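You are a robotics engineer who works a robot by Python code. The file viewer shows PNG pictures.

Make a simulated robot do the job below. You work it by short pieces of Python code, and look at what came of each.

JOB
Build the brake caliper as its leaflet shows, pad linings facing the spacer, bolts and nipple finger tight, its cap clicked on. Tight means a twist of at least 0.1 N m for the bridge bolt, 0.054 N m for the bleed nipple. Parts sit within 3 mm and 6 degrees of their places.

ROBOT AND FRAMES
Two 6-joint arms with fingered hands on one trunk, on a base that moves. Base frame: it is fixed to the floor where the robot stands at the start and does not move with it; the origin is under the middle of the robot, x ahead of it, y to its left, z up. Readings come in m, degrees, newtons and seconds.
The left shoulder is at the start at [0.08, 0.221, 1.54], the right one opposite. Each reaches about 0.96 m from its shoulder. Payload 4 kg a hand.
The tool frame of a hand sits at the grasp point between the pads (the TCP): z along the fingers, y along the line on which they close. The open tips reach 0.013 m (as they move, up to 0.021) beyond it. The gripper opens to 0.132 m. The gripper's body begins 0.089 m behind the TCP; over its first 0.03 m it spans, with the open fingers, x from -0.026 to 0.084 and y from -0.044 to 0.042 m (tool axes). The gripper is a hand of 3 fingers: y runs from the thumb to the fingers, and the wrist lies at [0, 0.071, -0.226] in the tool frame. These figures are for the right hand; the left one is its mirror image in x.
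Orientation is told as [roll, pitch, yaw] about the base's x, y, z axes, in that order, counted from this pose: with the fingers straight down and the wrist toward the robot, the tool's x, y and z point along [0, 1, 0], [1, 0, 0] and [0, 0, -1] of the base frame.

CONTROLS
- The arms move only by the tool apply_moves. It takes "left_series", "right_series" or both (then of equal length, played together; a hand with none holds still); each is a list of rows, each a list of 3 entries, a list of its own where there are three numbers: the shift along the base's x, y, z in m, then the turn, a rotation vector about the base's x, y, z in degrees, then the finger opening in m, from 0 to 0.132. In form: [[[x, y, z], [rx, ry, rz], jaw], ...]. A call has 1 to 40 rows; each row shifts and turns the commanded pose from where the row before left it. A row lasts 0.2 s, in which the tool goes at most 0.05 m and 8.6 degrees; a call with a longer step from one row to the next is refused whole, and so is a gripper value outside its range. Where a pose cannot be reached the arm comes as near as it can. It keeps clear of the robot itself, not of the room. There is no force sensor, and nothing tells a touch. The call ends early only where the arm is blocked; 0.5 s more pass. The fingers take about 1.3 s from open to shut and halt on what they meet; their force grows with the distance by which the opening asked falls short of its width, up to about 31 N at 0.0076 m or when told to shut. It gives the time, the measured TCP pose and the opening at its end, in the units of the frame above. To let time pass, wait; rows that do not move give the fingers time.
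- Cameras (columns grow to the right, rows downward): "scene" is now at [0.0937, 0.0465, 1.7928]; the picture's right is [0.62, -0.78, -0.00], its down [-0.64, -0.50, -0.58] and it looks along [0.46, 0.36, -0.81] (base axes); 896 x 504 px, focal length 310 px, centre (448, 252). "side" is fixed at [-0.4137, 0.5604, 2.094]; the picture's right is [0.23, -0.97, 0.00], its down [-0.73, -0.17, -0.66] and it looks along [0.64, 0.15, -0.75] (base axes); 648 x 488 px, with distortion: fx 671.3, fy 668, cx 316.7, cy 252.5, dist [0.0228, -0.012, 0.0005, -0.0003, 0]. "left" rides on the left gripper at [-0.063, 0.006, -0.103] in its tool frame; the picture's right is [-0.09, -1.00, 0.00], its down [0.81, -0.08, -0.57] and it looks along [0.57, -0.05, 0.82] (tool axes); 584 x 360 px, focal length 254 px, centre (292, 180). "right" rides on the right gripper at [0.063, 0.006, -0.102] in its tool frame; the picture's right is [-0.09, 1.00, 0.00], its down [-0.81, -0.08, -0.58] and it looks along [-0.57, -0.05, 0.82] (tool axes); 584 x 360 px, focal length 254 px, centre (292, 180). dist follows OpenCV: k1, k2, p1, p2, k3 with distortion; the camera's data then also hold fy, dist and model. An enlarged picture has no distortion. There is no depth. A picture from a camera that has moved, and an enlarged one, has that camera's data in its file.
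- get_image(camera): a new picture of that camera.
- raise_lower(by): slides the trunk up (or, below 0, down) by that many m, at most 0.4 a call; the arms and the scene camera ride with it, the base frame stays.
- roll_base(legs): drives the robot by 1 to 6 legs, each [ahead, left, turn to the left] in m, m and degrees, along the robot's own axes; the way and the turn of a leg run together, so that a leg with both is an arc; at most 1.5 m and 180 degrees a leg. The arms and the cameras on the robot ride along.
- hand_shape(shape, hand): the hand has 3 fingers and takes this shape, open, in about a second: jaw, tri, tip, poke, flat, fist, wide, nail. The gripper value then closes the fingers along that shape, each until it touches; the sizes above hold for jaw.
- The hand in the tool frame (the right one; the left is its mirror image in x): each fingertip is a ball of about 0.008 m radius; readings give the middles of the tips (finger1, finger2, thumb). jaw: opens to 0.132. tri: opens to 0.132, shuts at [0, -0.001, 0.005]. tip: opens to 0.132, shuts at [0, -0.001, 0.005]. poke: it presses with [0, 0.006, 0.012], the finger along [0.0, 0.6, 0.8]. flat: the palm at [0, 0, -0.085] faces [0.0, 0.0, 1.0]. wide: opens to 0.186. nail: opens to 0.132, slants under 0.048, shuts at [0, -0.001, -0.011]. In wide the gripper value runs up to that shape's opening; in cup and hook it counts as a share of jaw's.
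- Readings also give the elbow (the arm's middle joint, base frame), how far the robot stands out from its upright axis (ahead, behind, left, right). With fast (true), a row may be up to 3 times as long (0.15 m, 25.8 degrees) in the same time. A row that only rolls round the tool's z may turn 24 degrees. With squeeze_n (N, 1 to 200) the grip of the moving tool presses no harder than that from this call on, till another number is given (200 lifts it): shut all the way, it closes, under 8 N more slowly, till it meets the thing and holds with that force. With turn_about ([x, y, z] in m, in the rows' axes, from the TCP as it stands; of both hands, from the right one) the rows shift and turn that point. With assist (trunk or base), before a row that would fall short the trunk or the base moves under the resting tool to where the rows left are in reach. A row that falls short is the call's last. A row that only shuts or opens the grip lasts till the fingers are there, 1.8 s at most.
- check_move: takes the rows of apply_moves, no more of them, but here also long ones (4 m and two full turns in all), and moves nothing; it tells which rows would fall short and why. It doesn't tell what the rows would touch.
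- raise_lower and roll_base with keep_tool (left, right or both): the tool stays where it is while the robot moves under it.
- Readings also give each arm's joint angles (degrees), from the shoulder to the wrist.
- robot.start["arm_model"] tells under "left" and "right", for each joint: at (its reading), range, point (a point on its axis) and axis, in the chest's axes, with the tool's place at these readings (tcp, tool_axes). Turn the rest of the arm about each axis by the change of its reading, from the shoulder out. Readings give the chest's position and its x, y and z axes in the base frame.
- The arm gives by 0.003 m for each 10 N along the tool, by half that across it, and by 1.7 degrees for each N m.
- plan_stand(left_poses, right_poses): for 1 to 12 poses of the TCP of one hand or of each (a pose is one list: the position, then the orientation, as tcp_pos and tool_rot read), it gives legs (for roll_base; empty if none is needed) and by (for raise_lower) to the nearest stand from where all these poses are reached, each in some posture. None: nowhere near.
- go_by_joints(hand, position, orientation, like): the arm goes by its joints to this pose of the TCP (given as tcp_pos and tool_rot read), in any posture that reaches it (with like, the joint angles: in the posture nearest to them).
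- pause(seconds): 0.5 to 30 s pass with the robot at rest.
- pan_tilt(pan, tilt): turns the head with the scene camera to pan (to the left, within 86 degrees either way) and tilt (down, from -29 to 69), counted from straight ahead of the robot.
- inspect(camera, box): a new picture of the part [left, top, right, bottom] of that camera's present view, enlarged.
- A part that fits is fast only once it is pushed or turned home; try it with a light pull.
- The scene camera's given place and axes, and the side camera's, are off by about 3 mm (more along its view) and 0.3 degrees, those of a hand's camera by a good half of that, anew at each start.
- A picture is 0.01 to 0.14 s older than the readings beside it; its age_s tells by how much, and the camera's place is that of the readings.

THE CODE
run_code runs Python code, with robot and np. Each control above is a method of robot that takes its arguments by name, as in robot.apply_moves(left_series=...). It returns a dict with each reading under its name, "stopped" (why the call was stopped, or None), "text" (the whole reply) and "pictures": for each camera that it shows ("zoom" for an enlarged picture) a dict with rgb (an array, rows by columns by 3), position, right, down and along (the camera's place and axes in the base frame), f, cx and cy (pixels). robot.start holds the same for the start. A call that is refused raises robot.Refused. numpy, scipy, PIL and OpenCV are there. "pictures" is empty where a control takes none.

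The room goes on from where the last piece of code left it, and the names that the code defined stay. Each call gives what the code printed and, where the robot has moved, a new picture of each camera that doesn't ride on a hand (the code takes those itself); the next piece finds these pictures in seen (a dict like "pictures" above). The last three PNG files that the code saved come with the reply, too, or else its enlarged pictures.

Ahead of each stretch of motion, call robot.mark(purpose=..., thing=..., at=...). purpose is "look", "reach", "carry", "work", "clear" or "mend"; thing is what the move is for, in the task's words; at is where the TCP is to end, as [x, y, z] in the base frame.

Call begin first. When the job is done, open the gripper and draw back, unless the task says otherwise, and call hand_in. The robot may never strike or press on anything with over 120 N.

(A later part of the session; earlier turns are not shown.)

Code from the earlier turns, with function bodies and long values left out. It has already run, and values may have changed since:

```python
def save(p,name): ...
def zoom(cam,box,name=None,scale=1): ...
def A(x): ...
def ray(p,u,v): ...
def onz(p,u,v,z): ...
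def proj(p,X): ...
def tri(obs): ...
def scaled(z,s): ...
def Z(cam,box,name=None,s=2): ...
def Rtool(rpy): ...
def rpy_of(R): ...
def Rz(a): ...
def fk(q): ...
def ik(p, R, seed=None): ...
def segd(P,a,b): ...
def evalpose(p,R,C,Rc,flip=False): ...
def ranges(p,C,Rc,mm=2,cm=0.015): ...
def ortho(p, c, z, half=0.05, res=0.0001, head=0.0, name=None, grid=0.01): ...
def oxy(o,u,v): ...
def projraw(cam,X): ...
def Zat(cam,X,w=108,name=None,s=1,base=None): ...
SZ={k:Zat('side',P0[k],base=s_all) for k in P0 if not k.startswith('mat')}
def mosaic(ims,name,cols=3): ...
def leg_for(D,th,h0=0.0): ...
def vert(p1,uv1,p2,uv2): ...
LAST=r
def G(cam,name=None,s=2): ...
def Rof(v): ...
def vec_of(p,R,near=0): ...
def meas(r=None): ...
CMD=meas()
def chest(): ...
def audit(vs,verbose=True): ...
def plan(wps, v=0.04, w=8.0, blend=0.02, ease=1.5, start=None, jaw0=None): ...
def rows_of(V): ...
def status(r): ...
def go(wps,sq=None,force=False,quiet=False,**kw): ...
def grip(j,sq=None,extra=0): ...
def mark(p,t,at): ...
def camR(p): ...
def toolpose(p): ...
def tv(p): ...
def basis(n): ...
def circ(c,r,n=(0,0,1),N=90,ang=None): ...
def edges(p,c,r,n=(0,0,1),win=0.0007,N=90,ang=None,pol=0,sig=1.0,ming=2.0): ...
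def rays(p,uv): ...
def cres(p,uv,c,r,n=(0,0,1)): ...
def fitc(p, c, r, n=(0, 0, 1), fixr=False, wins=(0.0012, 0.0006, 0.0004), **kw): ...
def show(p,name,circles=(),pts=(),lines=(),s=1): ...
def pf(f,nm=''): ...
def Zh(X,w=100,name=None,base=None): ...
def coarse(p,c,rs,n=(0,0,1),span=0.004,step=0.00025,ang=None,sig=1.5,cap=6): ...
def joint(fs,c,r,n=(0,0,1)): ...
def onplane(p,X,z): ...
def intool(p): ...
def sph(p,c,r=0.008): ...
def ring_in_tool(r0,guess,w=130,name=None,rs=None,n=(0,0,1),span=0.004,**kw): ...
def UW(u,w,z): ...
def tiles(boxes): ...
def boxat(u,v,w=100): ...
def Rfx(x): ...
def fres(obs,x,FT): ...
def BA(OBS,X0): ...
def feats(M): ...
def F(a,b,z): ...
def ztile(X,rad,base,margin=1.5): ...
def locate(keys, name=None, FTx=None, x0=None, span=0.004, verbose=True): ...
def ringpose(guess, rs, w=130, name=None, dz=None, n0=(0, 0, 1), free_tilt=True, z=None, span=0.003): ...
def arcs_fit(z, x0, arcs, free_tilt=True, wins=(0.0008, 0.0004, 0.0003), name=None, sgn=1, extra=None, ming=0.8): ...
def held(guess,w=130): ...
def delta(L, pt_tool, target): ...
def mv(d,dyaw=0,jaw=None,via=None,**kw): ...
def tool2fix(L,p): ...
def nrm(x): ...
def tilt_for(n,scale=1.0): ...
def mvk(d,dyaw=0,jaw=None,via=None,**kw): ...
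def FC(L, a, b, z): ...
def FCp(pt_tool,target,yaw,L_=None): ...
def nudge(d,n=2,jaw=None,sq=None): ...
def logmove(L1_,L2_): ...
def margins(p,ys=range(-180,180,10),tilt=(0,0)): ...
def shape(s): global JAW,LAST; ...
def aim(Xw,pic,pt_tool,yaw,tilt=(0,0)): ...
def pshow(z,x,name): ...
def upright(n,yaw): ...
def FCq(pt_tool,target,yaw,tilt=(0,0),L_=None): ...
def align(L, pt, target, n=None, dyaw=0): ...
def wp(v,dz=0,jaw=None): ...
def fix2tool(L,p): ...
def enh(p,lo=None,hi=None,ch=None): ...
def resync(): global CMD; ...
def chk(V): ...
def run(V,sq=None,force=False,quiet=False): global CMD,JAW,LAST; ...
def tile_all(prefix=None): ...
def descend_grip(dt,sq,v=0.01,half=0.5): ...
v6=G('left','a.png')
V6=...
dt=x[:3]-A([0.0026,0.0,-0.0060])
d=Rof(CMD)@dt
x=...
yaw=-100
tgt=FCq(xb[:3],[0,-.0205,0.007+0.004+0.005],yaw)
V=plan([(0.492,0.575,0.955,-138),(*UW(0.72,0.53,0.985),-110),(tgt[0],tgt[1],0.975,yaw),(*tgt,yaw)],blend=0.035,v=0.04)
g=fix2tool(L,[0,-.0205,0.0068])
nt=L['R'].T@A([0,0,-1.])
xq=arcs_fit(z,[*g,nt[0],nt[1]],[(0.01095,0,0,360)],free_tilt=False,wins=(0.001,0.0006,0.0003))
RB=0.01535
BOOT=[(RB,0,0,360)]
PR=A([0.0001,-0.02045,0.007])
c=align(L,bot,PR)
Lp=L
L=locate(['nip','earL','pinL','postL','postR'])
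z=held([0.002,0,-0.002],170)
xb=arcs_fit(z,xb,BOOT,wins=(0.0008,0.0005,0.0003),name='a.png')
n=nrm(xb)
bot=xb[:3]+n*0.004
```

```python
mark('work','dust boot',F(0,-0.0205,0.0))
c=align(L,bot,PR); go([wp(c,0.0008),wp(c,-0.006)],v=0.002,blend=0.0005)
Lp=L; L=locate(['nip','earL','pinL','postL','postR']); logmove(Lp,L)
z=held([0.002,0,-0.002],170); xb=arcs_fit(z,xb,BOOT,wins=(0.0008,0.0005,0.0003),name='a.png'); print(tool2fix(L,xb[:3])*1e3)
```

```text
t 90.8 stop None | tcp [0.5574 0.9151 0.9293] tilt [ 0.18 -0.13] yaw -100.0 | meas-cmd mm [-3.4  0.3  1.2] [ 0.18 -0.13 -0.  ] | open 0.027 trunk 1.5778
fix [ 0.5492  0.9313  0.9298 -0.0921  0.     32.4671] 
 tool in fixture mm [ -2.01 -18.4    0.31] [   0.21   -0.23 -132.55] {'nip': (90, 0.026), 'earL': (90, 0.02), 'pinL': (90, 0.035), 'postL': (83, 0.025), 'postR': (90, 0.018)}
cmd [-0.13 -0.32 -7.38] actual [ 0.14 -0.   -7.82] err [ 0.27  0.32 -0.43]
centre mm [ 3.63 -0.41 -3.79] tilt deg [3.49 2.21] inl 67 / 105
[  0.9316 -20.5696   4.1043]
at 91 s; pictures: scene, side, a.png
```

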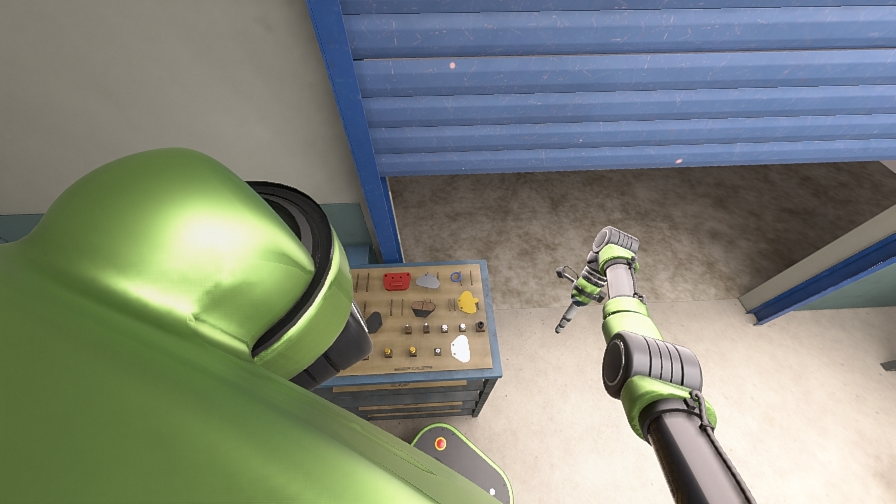

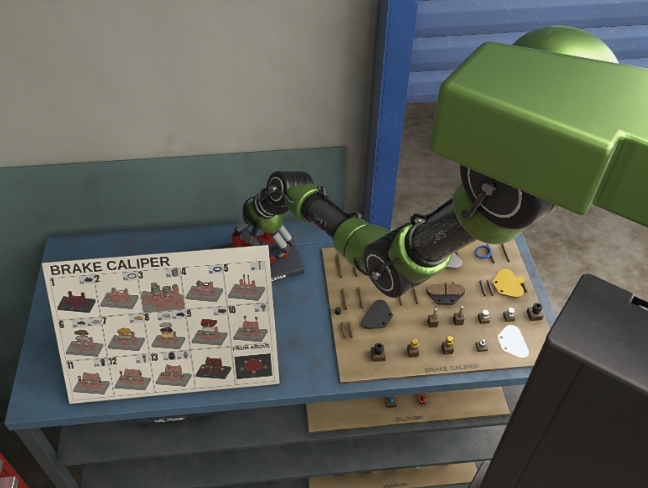

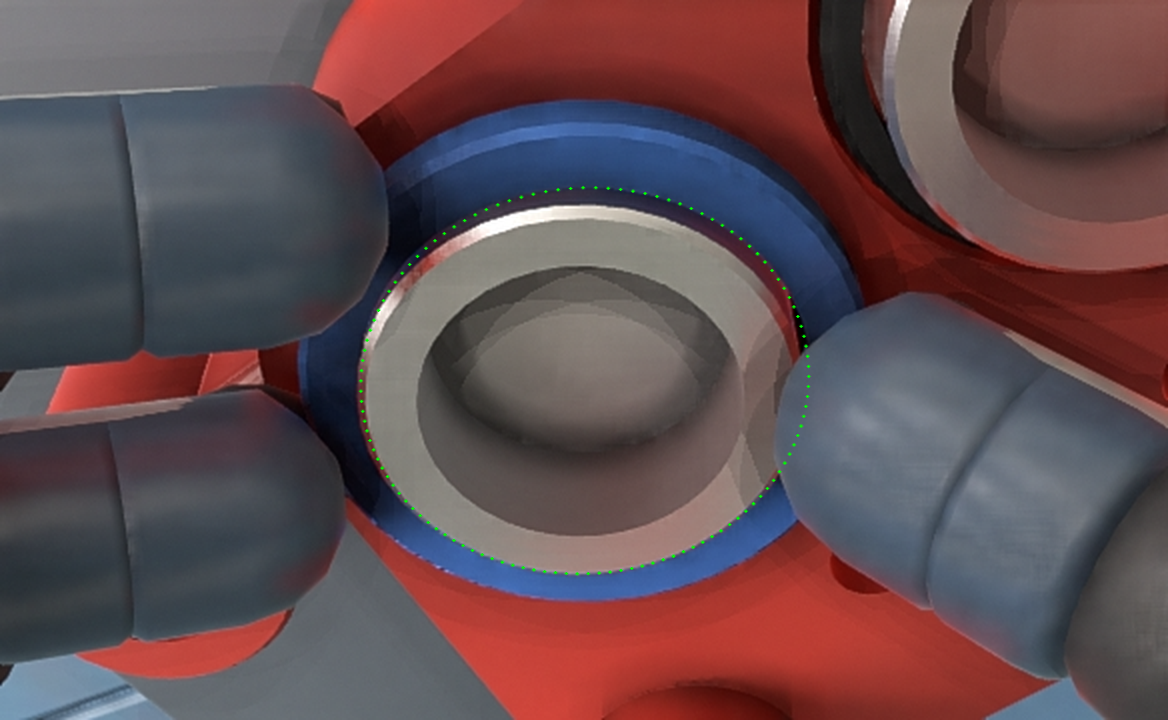

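```python
mark('clear','dust boot',CMD); grip(0.037); L0=L
z=held([0.002,0,-0.002],170); save(scaled(z,2),'a.png')
for nm,p,g in [('hand',V6['boot2'],onz(v6,292,297,0.896)),('side',SZ['boot2'],A([0.7015,0.421,0.904]))]:
    best=None
    for tx,ty in [(0,0.15),(-0.05,0.2),(-0.1,0.15),(0,0.25)]:
        n0=A([tx,ty,1]); c=coarse(p,g,[RB,0.019],n0,span=0.004,sig=1)
        xx=arcs_fit(p,[*c,tx,ty],[(RB,0,0,360),(0.0191,0,0,360)],wins=(0.001,0.0007,0.0005),extra=lambda y:A([(y[2]-g[2])/0.0003]))
    show(scaled(p,2),'b.png' if nm=='hand' else 'c.png',[(xx[:3],RB,nrm(xx)),(xx[:3],0.0191,nrm(xx))])
```

```text
t 92.0 stop None | tcp [0.557  0.915  0.9289] tilt [ 0.18 -0.13] yaw -100.0 | meas-cmd mm [-3.8  0.2  0.8] [ 0.18 -0.13 -0.  ] | open 0.0365 trunk 1.5778
centre mm [710.67 414.17 892.23] tilt deg [-0.67 10.88] inl 59 / 160
centre mm [703.47 418.97 895.9 ] tilt deg [-4.32 13.19] inl 169 / 216
centre mm [703.46 418.97 895.9 ] tilt deg [-4.32 13.19] inl 169 / 215
centre mm [703.46 418.98 895.91] tilt deg [-4.3  13.19] inl 172 / 218
centre mm [700.37 421.23 903.91] tilt deg [ 3.55 13.43] inl 51 / 200
centre mm [713.72 420.41 891.51] tilt deg [-5.16 13.01] inl 128 / 234
centre mm [710.26 420.64 894.77] tilt deg [-7.06 12.41] inl 96 / 235
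centre mm [713.93 420.38 891.28] tilt deg [-5.21 13.  ] inl 136 / 234
at 92 s; pictures: scene, side, a.png, b.png, c.png
```

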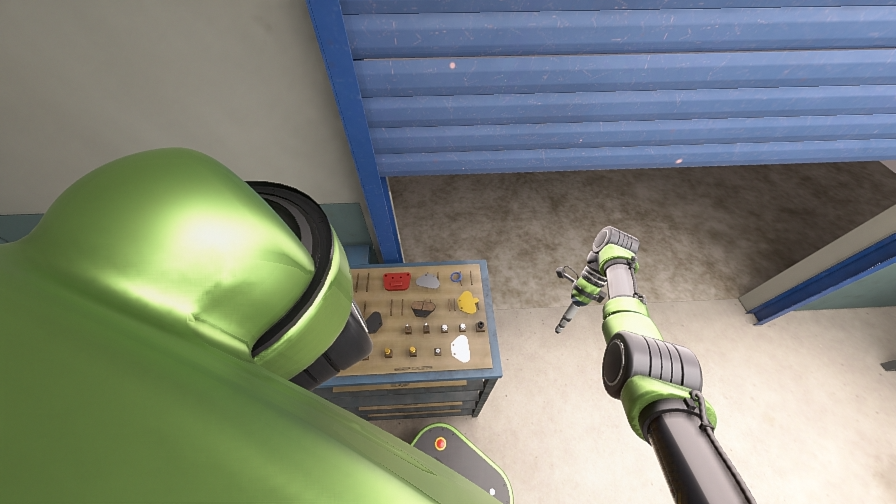

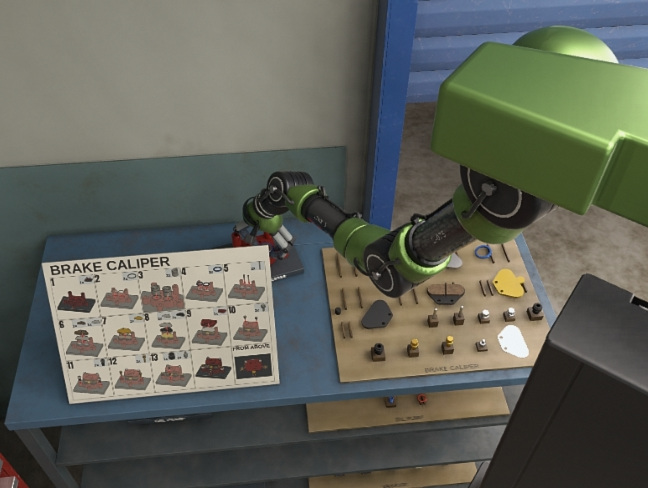

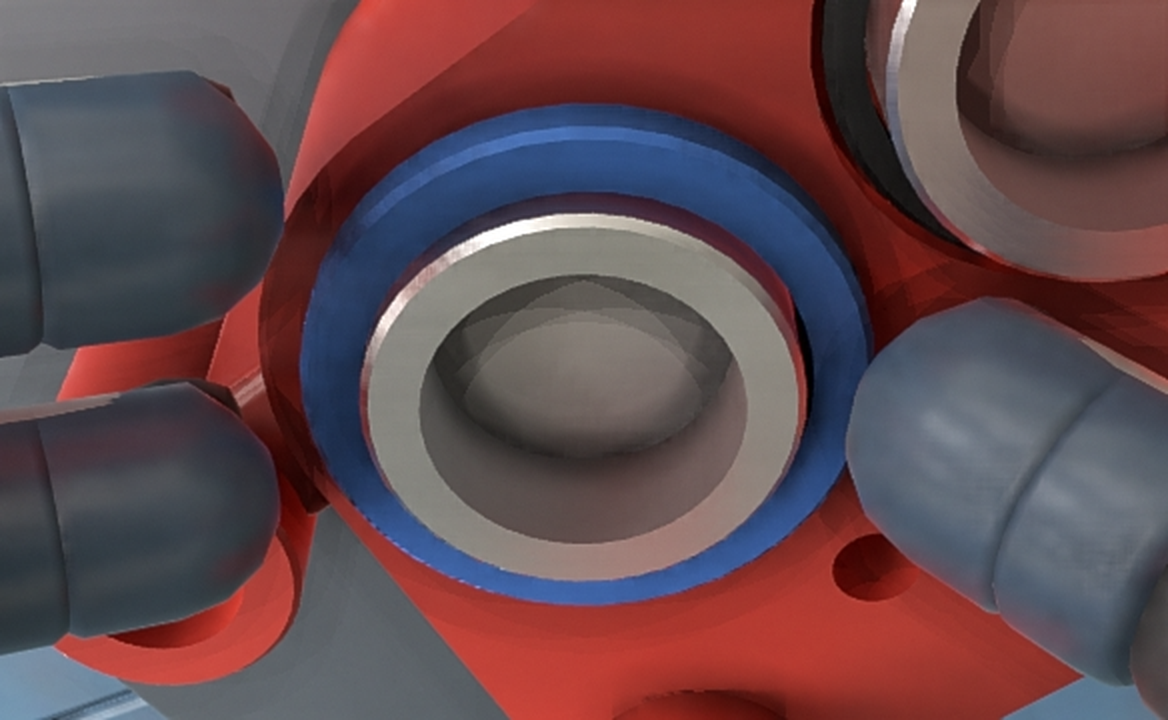

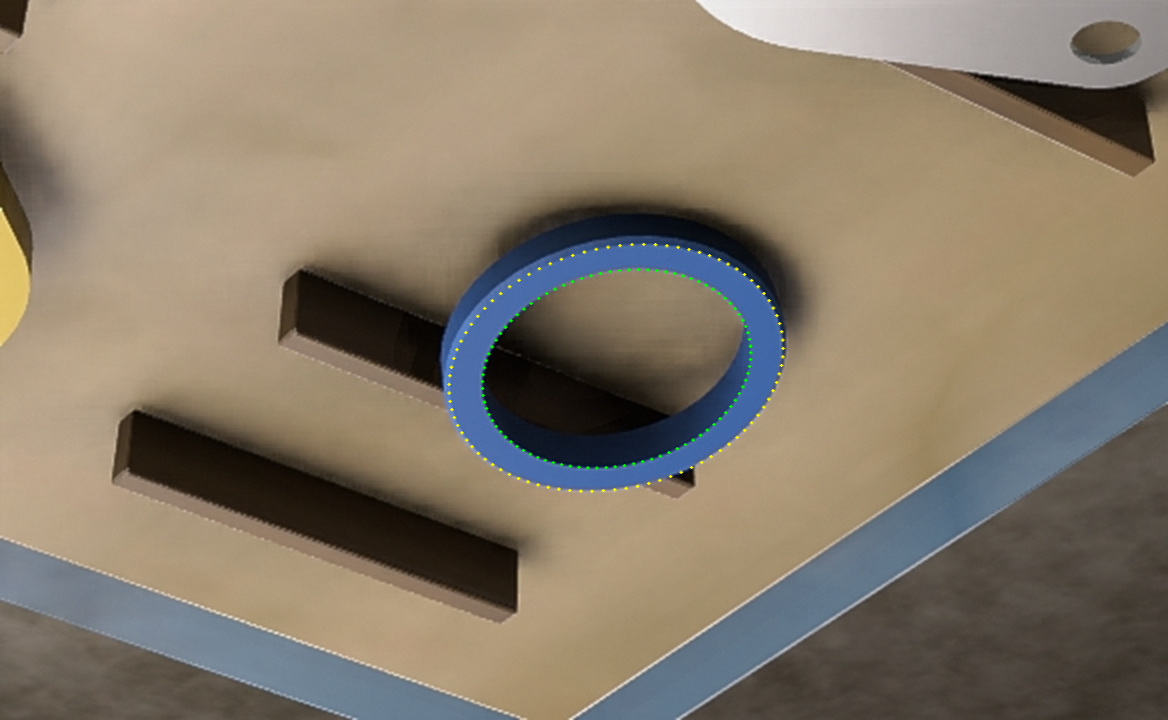

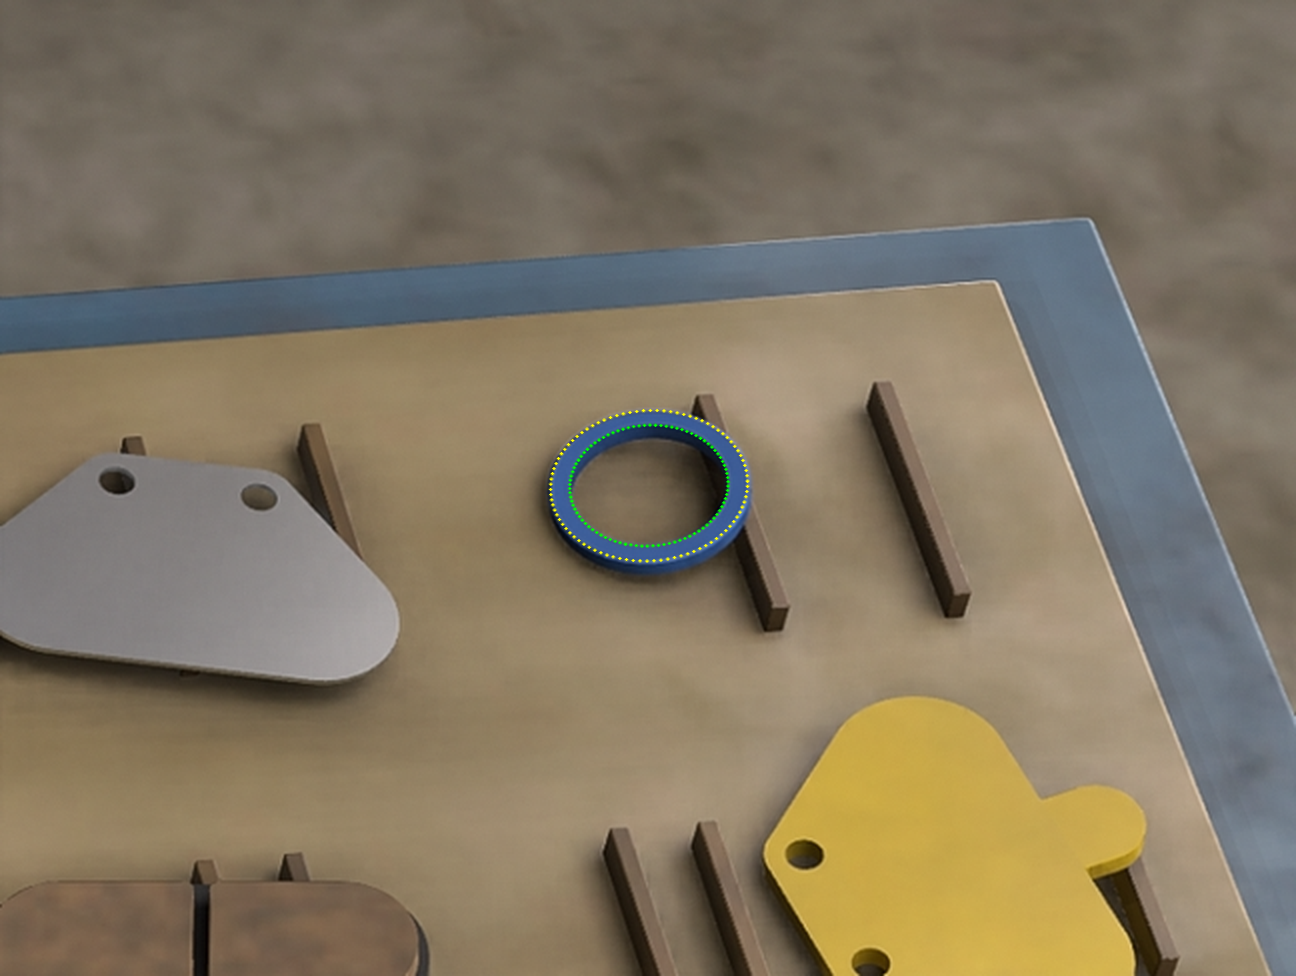

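```python
OFF=A([-0.0028,-0.0003,0.0019,0,0,0])
nb=A([-0.075,0.23,1]); nb/=np.linalg.norm(nb); tl=tilt_for(nb,11.3/13.6); yaw=-72; B2=A([0.7035,0.419,0.896])
Rt=Rof([0,0,0,*tl,yaw]); pg=B2-Rt@A([0.0014,-0.0003,-0.0042+0.016])-OFF[:3]
mark('reach','dust boot',B2)
V=plan([(CMD[0],CMD[1],0.98,-100,0.04),(*UW(0.76,0.52,0.98),-92),(*UW(0.775,0.30,0.965),-80,0.043,*(tl*0.7)),(*(pg-Rt[:,2]*0.02),yaw,0.043,*tl),(*pg,yaw,0.043,*tl)],blend=0.035,v=0.045)
print(len(V),audit(V),chk(V)); run(V)
G('left','b.png')
z=held([0.001,0,0.012],200); x=arcs_fit(z,[*coarse(z,[0.0014,0,0.012],[RB,0.019],(0,0.04,1),span=0.005),0,0.04],BOOT,wins=(0.0012,0.0006,0.0003),name='a.png')
```

```text
15 {'joint': (18.627, 11), 'elbow': (56.042, 14), 'leaf': (0.072, 0), 'camleaf': (0.084, 2), 'post': (0.065, 8), 'wall': (0.088, 11)} ok
t 95.6 stop None | tcp [0.7007 0.4199 0.9066] tilt [-10.47  -3.38] yaw -72.1 | meas-cmd mm [-3.6 -0.9  0.9] [ 0.28  0.12 -0.1 ] | open 0.041 trunk 1.5774
centre mm [ 1.21  0.01 10.89] tilt deg [0.31 2.77] inl 122 / 122
at 96 s; pictures: scene, side, b.png, a.png
```

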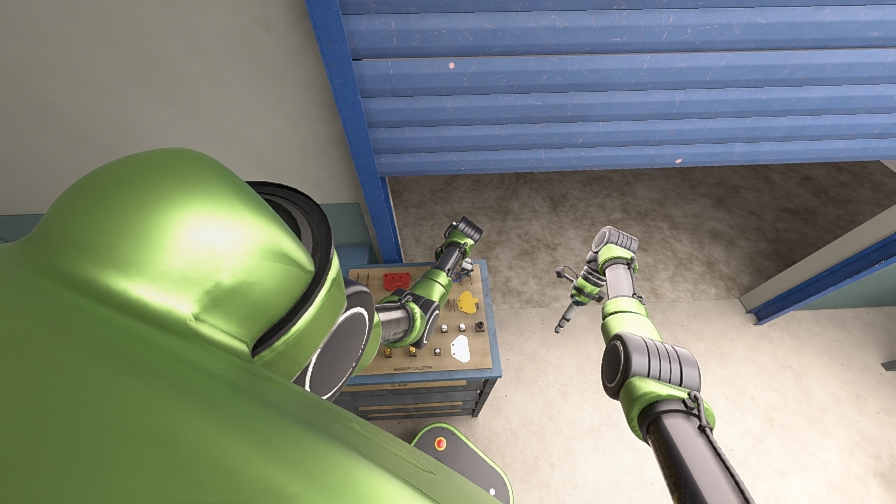

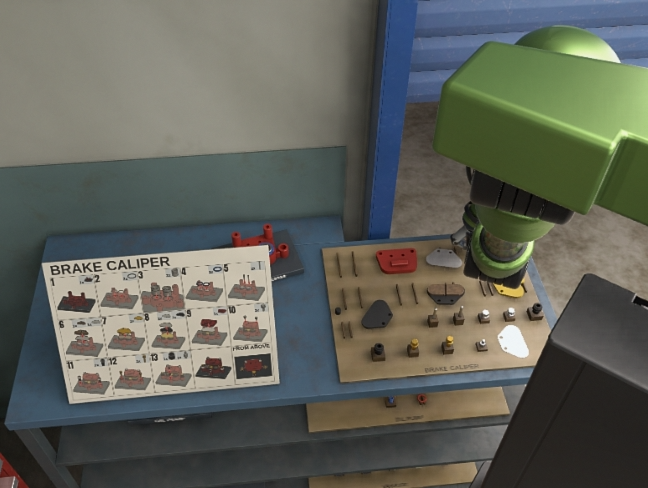

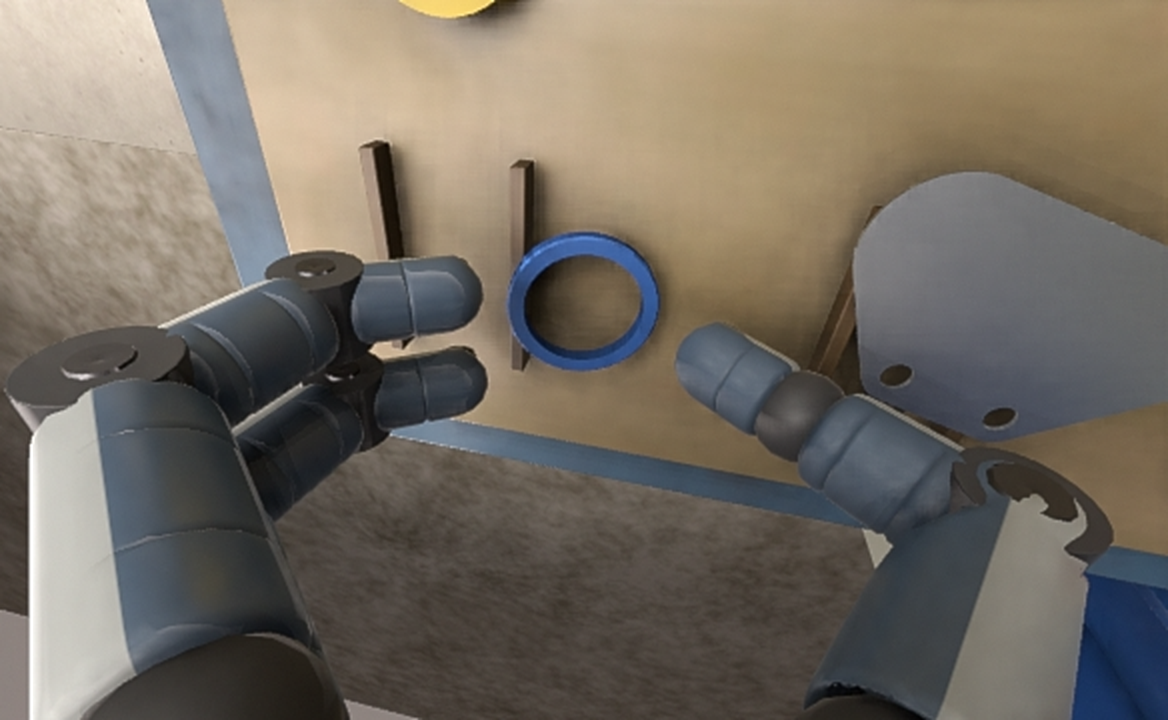

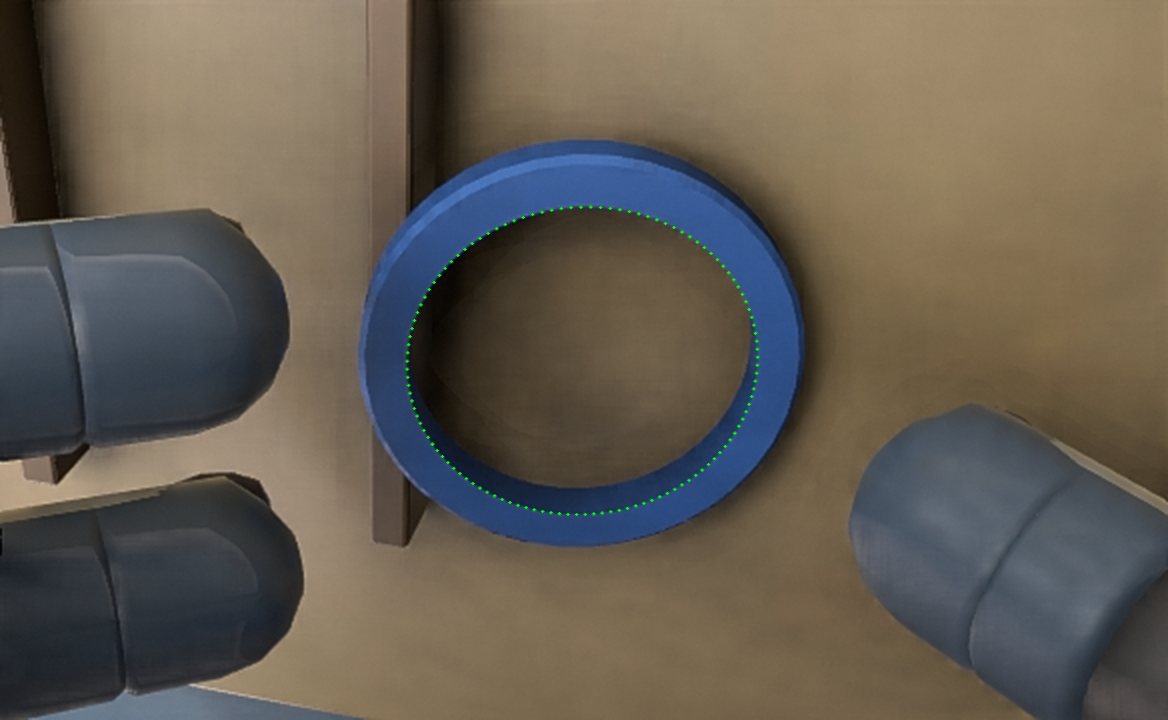

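```python
V7=dict(shim1=Z('left',[400,70,584,230],None,1),b=G('left'))
dt=x[:3]-A([0.0014,0.0,-0.0034]); d=Rof(CMD)@dt
mvk(d,via=Rof(CMD)@(dt*[1,1,0.5]),v=0.007,blend=0.004)
z=held([0.001,0,-0.004],200); x=arcs_fit(z,[*coarse(z,[0.0014,0,-0.0034],[RB,0.019],nrm(x)),*x[3:]],BOOT,wins=(0.0012,0.0006,0.0003),name='b.png'); print(LAST['left_fingertips'])
```

```text
t 97.2 stop None | tcp [0.7016 0.4176 0.8933] tilt [-10.44  -3.48] yaw -72.09 | meas-cmd mm [-3.4 -0.5  1.6] [ 0.31  0.03 -0.09] | open 0.041 trunk 1.5774
centre mm [ 0.9  -0.02 -3.65] tilt deg [0.23 2.75] inl 121 / 121
[[-0.012, 0.0294, -0.0109], [0.0118, 0.029, -0.0102], [-0.0003, -0.0304, -0.012]]
at 97 s; pictures: scene, side, b.png
```

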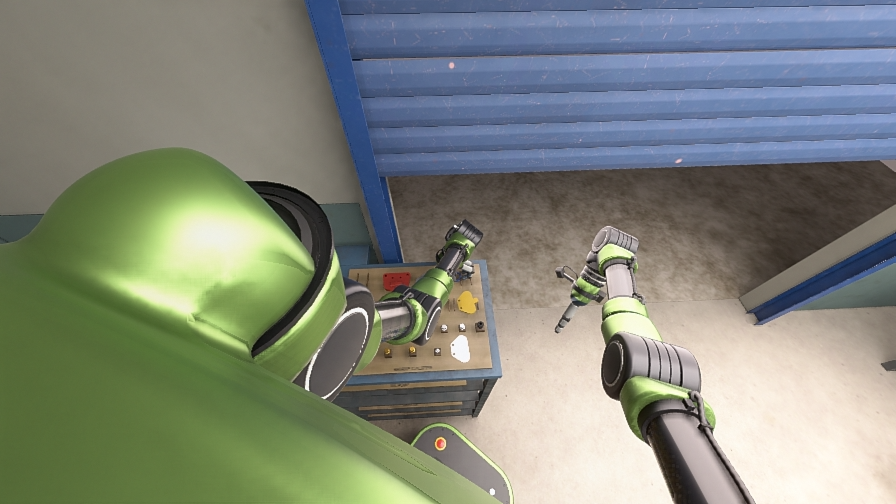

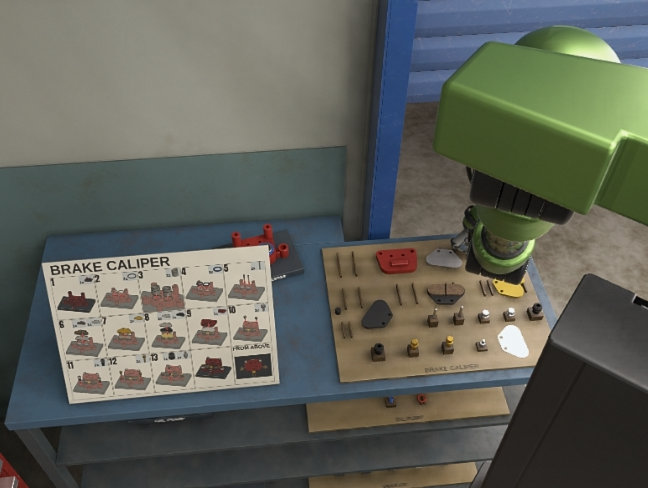

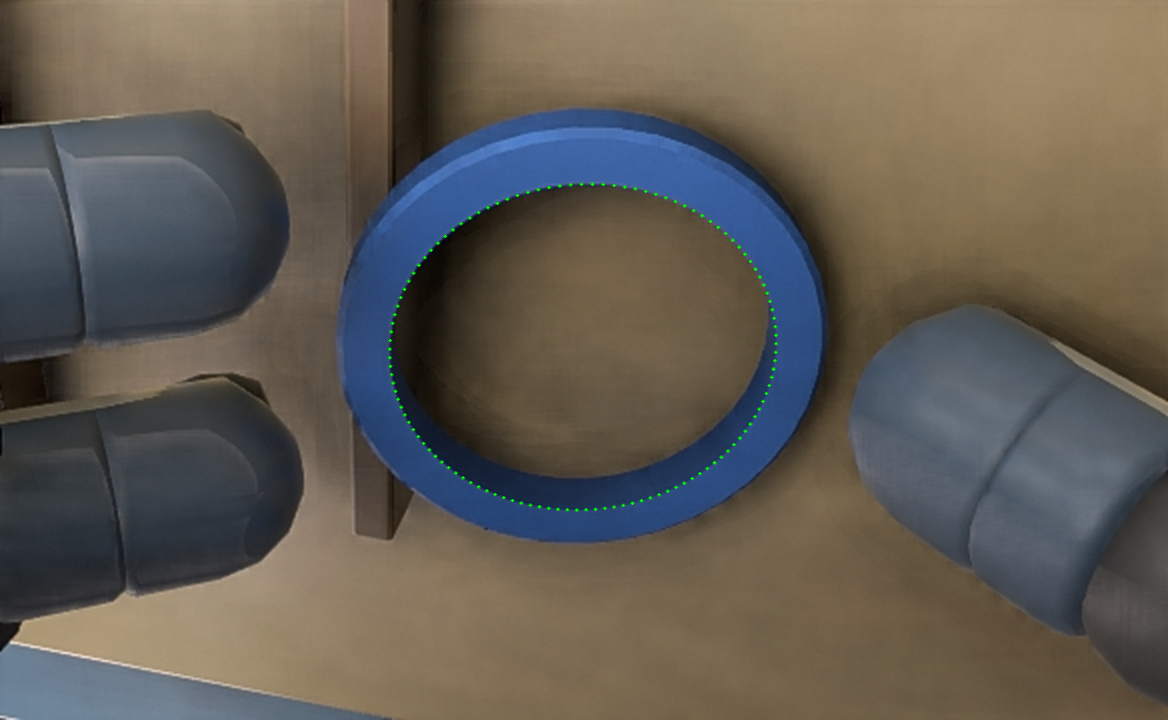

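```python
grip(0.0,sq=5); print(LAST['left_fingertips'])
mark('carry','dust boot',F(0,0.0205,0.0))
mvk([0,0,0.024],v=0.008,ease=0)
z=held([0.001,0,-0.004],200); x=arcs_fit(z,[*coarse(z,x[:3],[RB,0.019],nrm(x)),*x[3:]],BOOT,wins=(0.0012,0.0006,0.0003),name='a.png')
```

```text
t 98.4 stop None | tcp [0.7015 0.4174 0.8936] tilt [-10.47  -3.38] yaw -72.1 | meas-cmd mm [-3.5 -0.7  1.9] [ 0.28  0.12 -0.1 ] | open 0.0255 trunk 1.5774
[[-0.012, 0.0196, -0.0105], [0.0119, 0.021, -0.0098], [0.0, -0.0216, -0.012]]
t 99.5 stop None | tcp [0.7032 0.4182 0.9161] tilt [-10.44  -3.48] yaw -72.09 | meas-cmd mm [-1.8  0.1  0.4] [ 0.31  0.03 -0.09] | open 0.0255 trunk 1.5774
centre mm [ 1.01 -1.09 -3.47] tilt deg [-0.3  2.2] inl 95 / 107
at 99 s; pictures: scene, side, a.png
```

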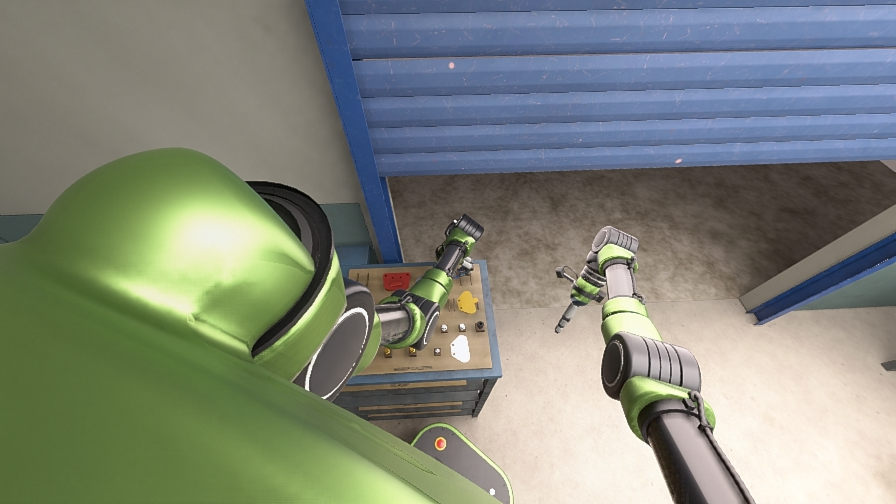

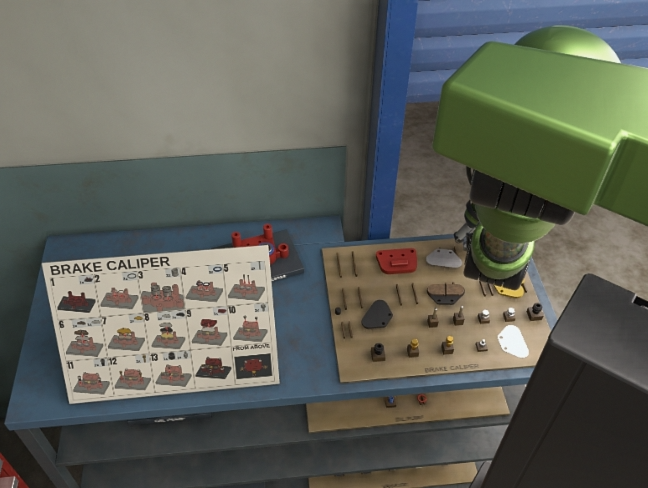

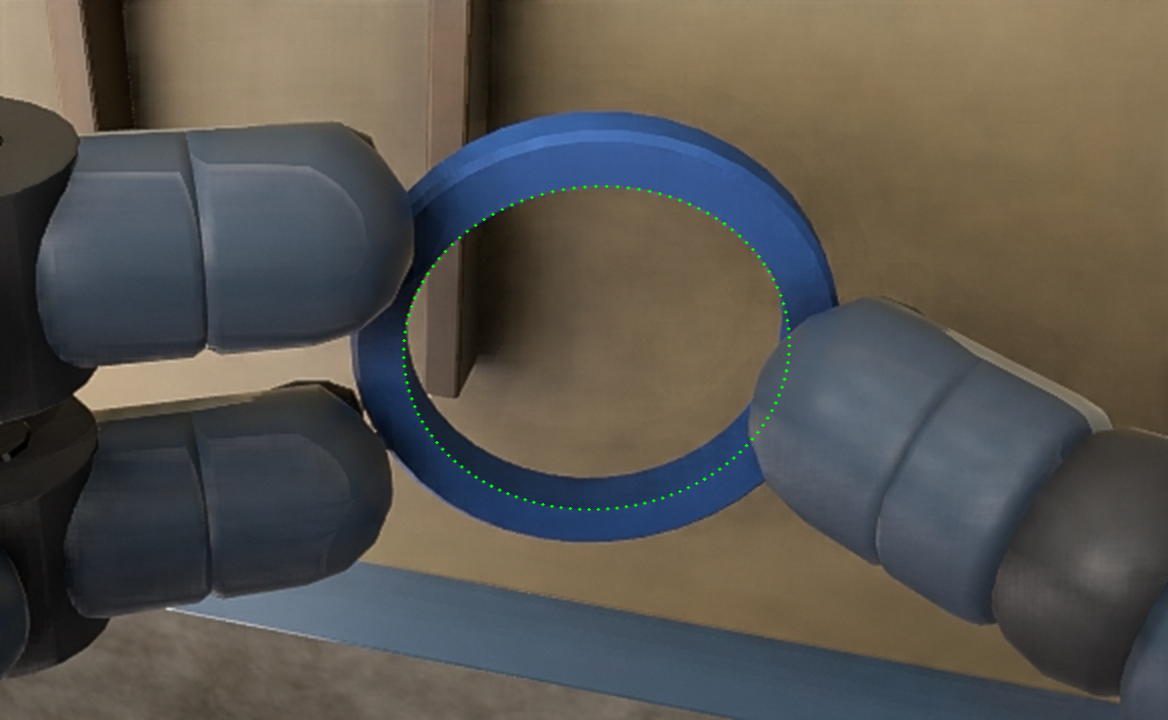

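```python
xb=x; yaw=-57.5; n=nrm(xb); tl=upright(n,yaw); bot=xb[:3]+n*0.004; PL=A([0.0002,0.0207,0.007]); tgt=FCq(bot,PL+[0,0,0.005],yaw,tl)
V=plan([(*UW(0.775,0.22,0.96),-72,None,*(CMD[3:5]*0.7)),(*UW(0.745,0.50,0.985),-66,None,*tl),(tgt[0],tgt[1],0.98,yaw,None,*tl),(*tgt,yaw,None,*tl)],blend=0.04,v=0.045)
print(len(V),audit(V),chk(V)); run(V)
L=locate(['nip','earL','earR','pinL','postL'])
z=held([0.002,0,-0.002],170); xb=arcs_fit(z,xb,BOOT,wins=(0.0008,0.0005,0.0003),name='a.png'); n=nrm(xb); bot=xb[:3]+n*0.004
g=fix2tool(L,PL); nt=L['R'].T@A([0,0,-1.]); xq=arcs_fit(z,[*g,nt[0],nt[1]],[(0.01095,0,0,360)],free_tilt=False,wins=(0.001,0.0006,0.0003)); PLm=tool2fix(L,xq[:3]); print('piston top',PLm*1e3)
print(delta(L,bot,PLm)*1e3,'axis',np.degrees((L['R']@n)[:2]))
```

```text
15 {'joint': (11.773, 2), 'elbow': (40.206, 14), 'leaf': (0.084, 14), 'camleaf': (0.085, 12), 'post': (0.051, 9), 'wall': (0.065, 14)} ok
t 103.1 stop None | tcp [0.5381 0.9476 0.9429] tilt [2.24 0.94] yaw -57.71 | meas-cmd mm [-3.2 -0.1  2.6] [ 0.23  0.01 -0.21] | open 0.0246 trunk 1.5793
fix [ 0.5504  0.9309  0.9294 -0.0691 -0.2137 32.3782] 
 tool in fixture mm [-0.75 20.54 13.03] [  2.53  -0.28 -90.15] {'nip': (88, 0.029), 'earL': (90, 0.021), 'earR': (84, 0.021), 'pinL': (51, 0.032), 'postL': (90, 0.02)}
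centre mm [ 1.64 -0.98 -2.65] tilt deg [-4.53  1.05] inl 96 / 111
centre mm [ 0.93 -0.07  6.12] tilt deg [-0.27  2.53] inl 90 / 94
piston top [ 0.2082 20.876   6.9248]
[ 0.0359 -0.7356 -4.8122] axis [-4.2421  1.4914]
at 103 s; pictures: scene, side, a.png
```

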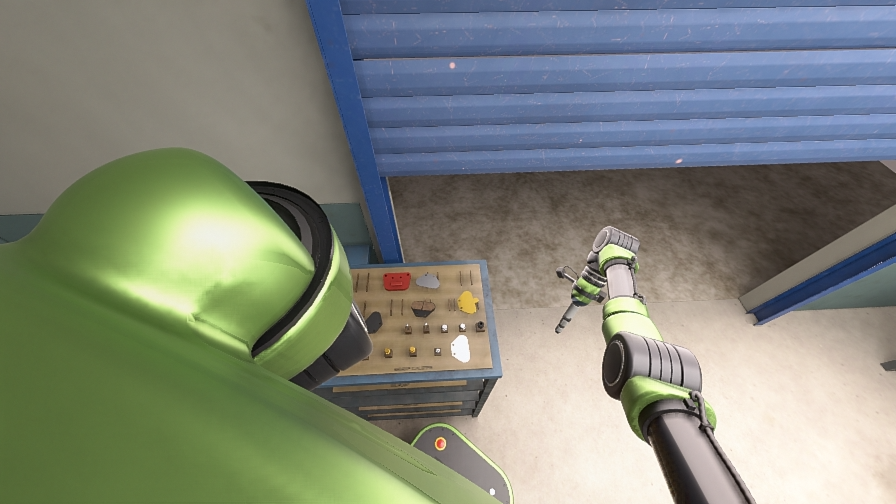

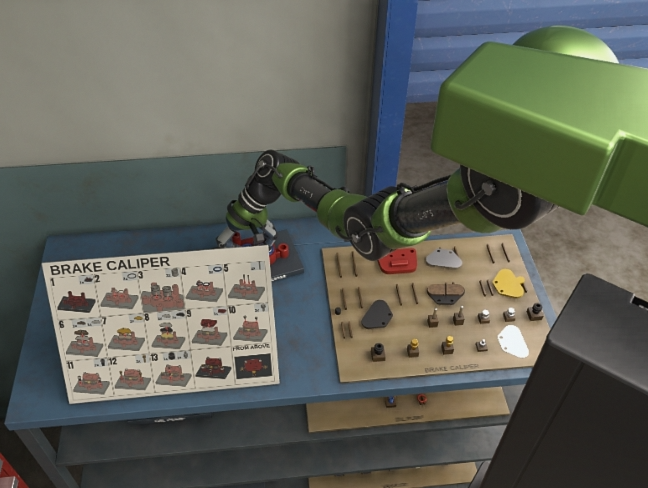

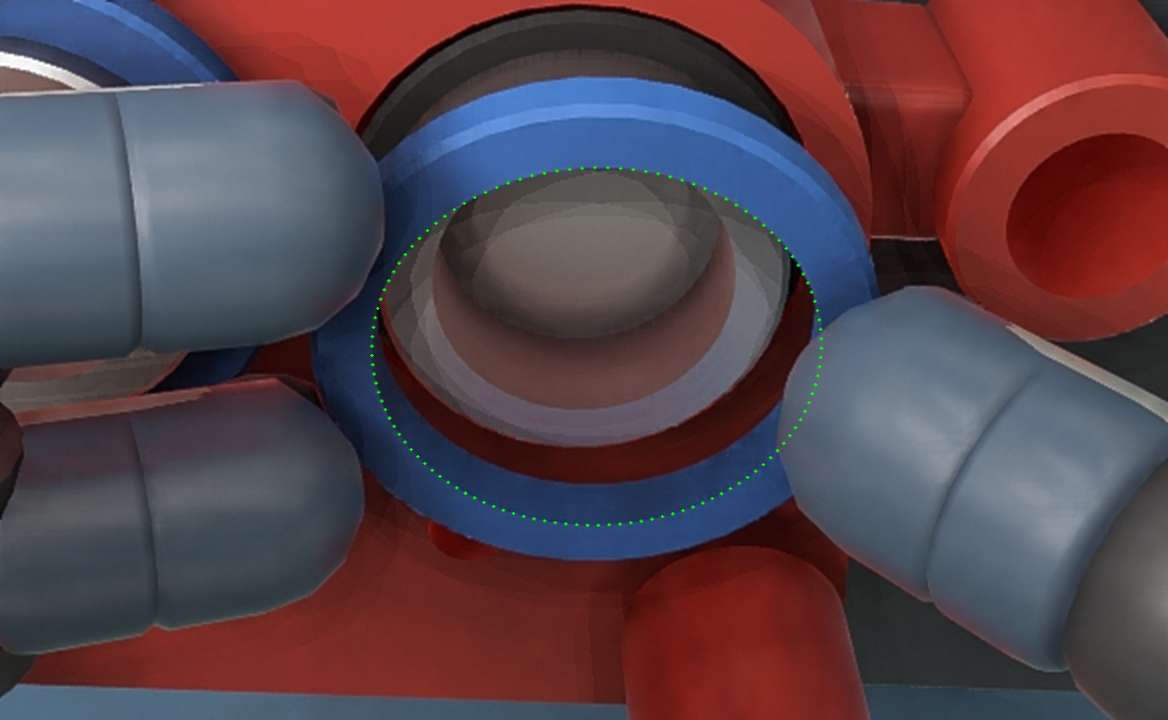

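```python
PL=A([0.0002,0.02085,0.007])
c=align(L,bot,PL,n); go([wp(c,0.0012)],v=0.003,w=3)
Lp=L; L=locate(['nip','earL','earR','pinL','postL']); logmove(Lp,L)
z=held([0.002,0,-0.002],170); xb=arcs_fit(z,xb,BOOT,wins=(0.0008,0.0005,0.0003),name='a.png'); n=nrm(xb); bot=xb[:3]+n*0.004
print(delta(L,bot,PL)*1e3,'axis',np.degrees((L['R']@n)[:2]))
```

```text
t 104.4 stop None | tcp [0.5392 0.9477 0.938 ] tilt [ 3.38 -3.31] yaw -57.84 | meas-cmd mm [-2.   0.8  1.3] [ 0.35  0.14 -0.43] | open 0.0246 trunk 1.5793
fix [ 0.5497  0.9304  0.9295 -0.1893 -0.1798 32.3331] 
 tool in fixture mm [-0.58 19.9   9.27] [  1.26  -4.53 -90.11] {'nip': (90, 0.029), 'earL': (90, 0.019), 'earR': (84, 0.026), 'pinL': (45, 0.031), 'postL': (90, 0.019)}
cmd [-0.48 -0.62 -3.62] actual [ 0.16 -0.64 -3.75] err [ 0.64 -0.02 -0.14]
centre mm [ 1.53 -1.   -2.82] tilt deg [-4.62  1.14] inl 102 / 113
[-0.4368 -0.2764 -1.2301] axis [-0.0746  0.1243]
at 104 s; pictures: scene, side, a.png
```

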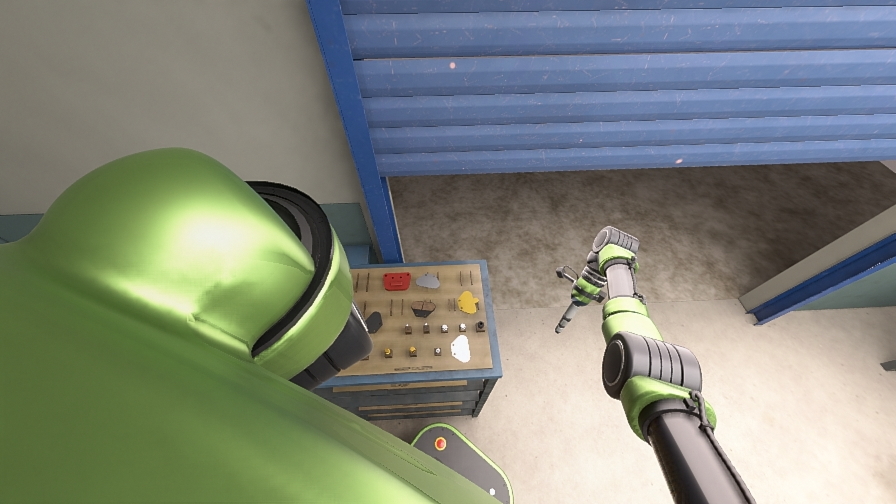

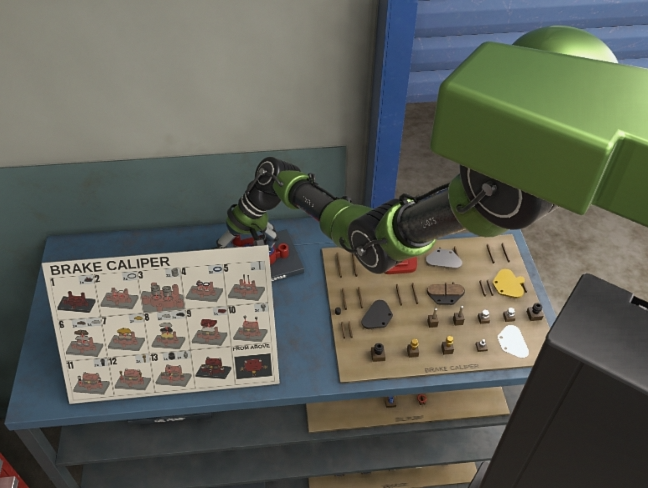

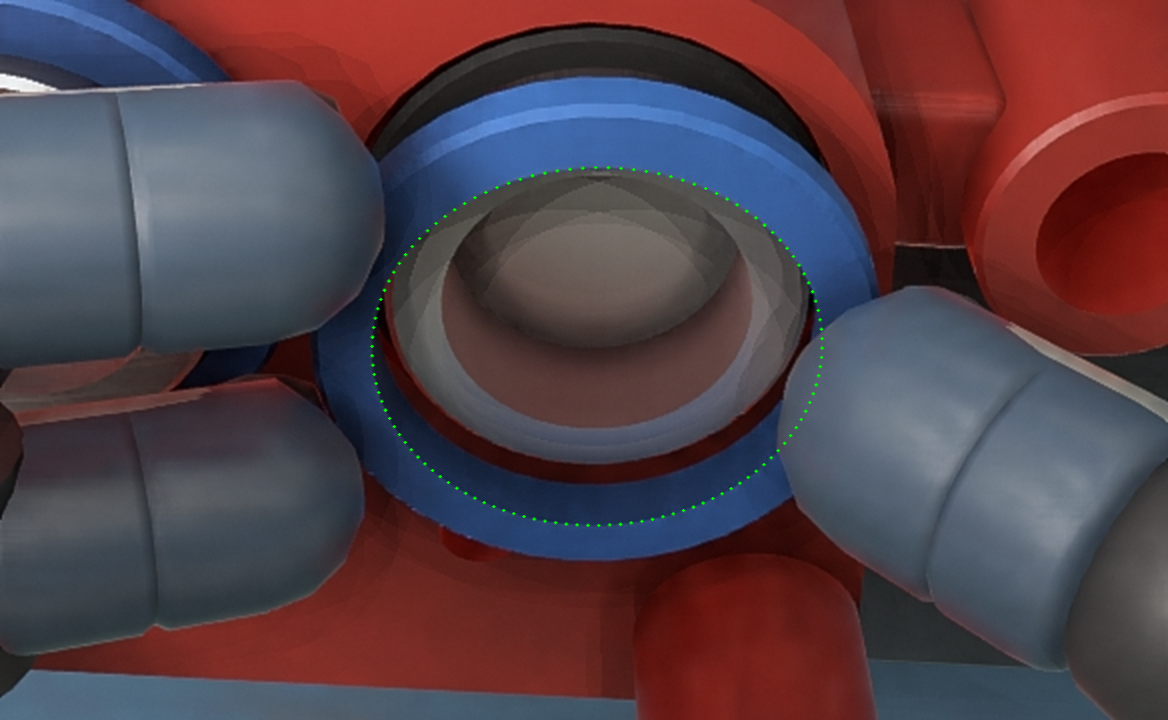

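```python
mark('work','dust boot',F(0,0.0205,0.0))
c=align(L,bot,PL); go([wp(c,0.0008),wp(c,-0.005)],v=0.002,blend=0.0005)
Lp=L; L=locate(['nip','earL','earR','pinL','postL']); logmove(Lp,L)
z=held([0.002,0,-0.002],170); xb2=arcs_fit(z,xb,[(RB,0,110,250),(0.0192,0,-60,60)],wins=(0.0008,0.0005,0.0003),name='a.png'); print(tool2fix(L,xb2[:3])*1e3)
```

```text
t 105.6 stop None | tcp [0.5385 0.9465 0.9328] tilt [ 3.28 -3.49] yaw -57.64 | meas-cmd mm [-2.3 -0.1  2.3] [ 0.24 -0.04 -0.22] | open 0.0249 trunk 1.5794
fix [ 0.5509  0.9313  0.9289 -0.1273 -0.1146 32.3229] 
 tool in fixture mm [-1.65 20.29  3.42] [  1.22  -4.6  -90.09] {'nip': (89, 0.03), 'earL': (80, 0.025), 'earR': (65, 0.027), 'pinL': (90, 0.03), 'postL': (90, 0.018)}
cmd [-0.52  0.01 -6.23] actual [-1.07  0.4  -5.85] err [-0.55  0.39  0.37]
centre mm [ 2.6  -0.86 -1.85] tilt deg [-4.32  0.54] inl 71 / 86
[ 0.7885 21.1111  5.4942]
at 106 s; pictures: scene, side, a.png
```

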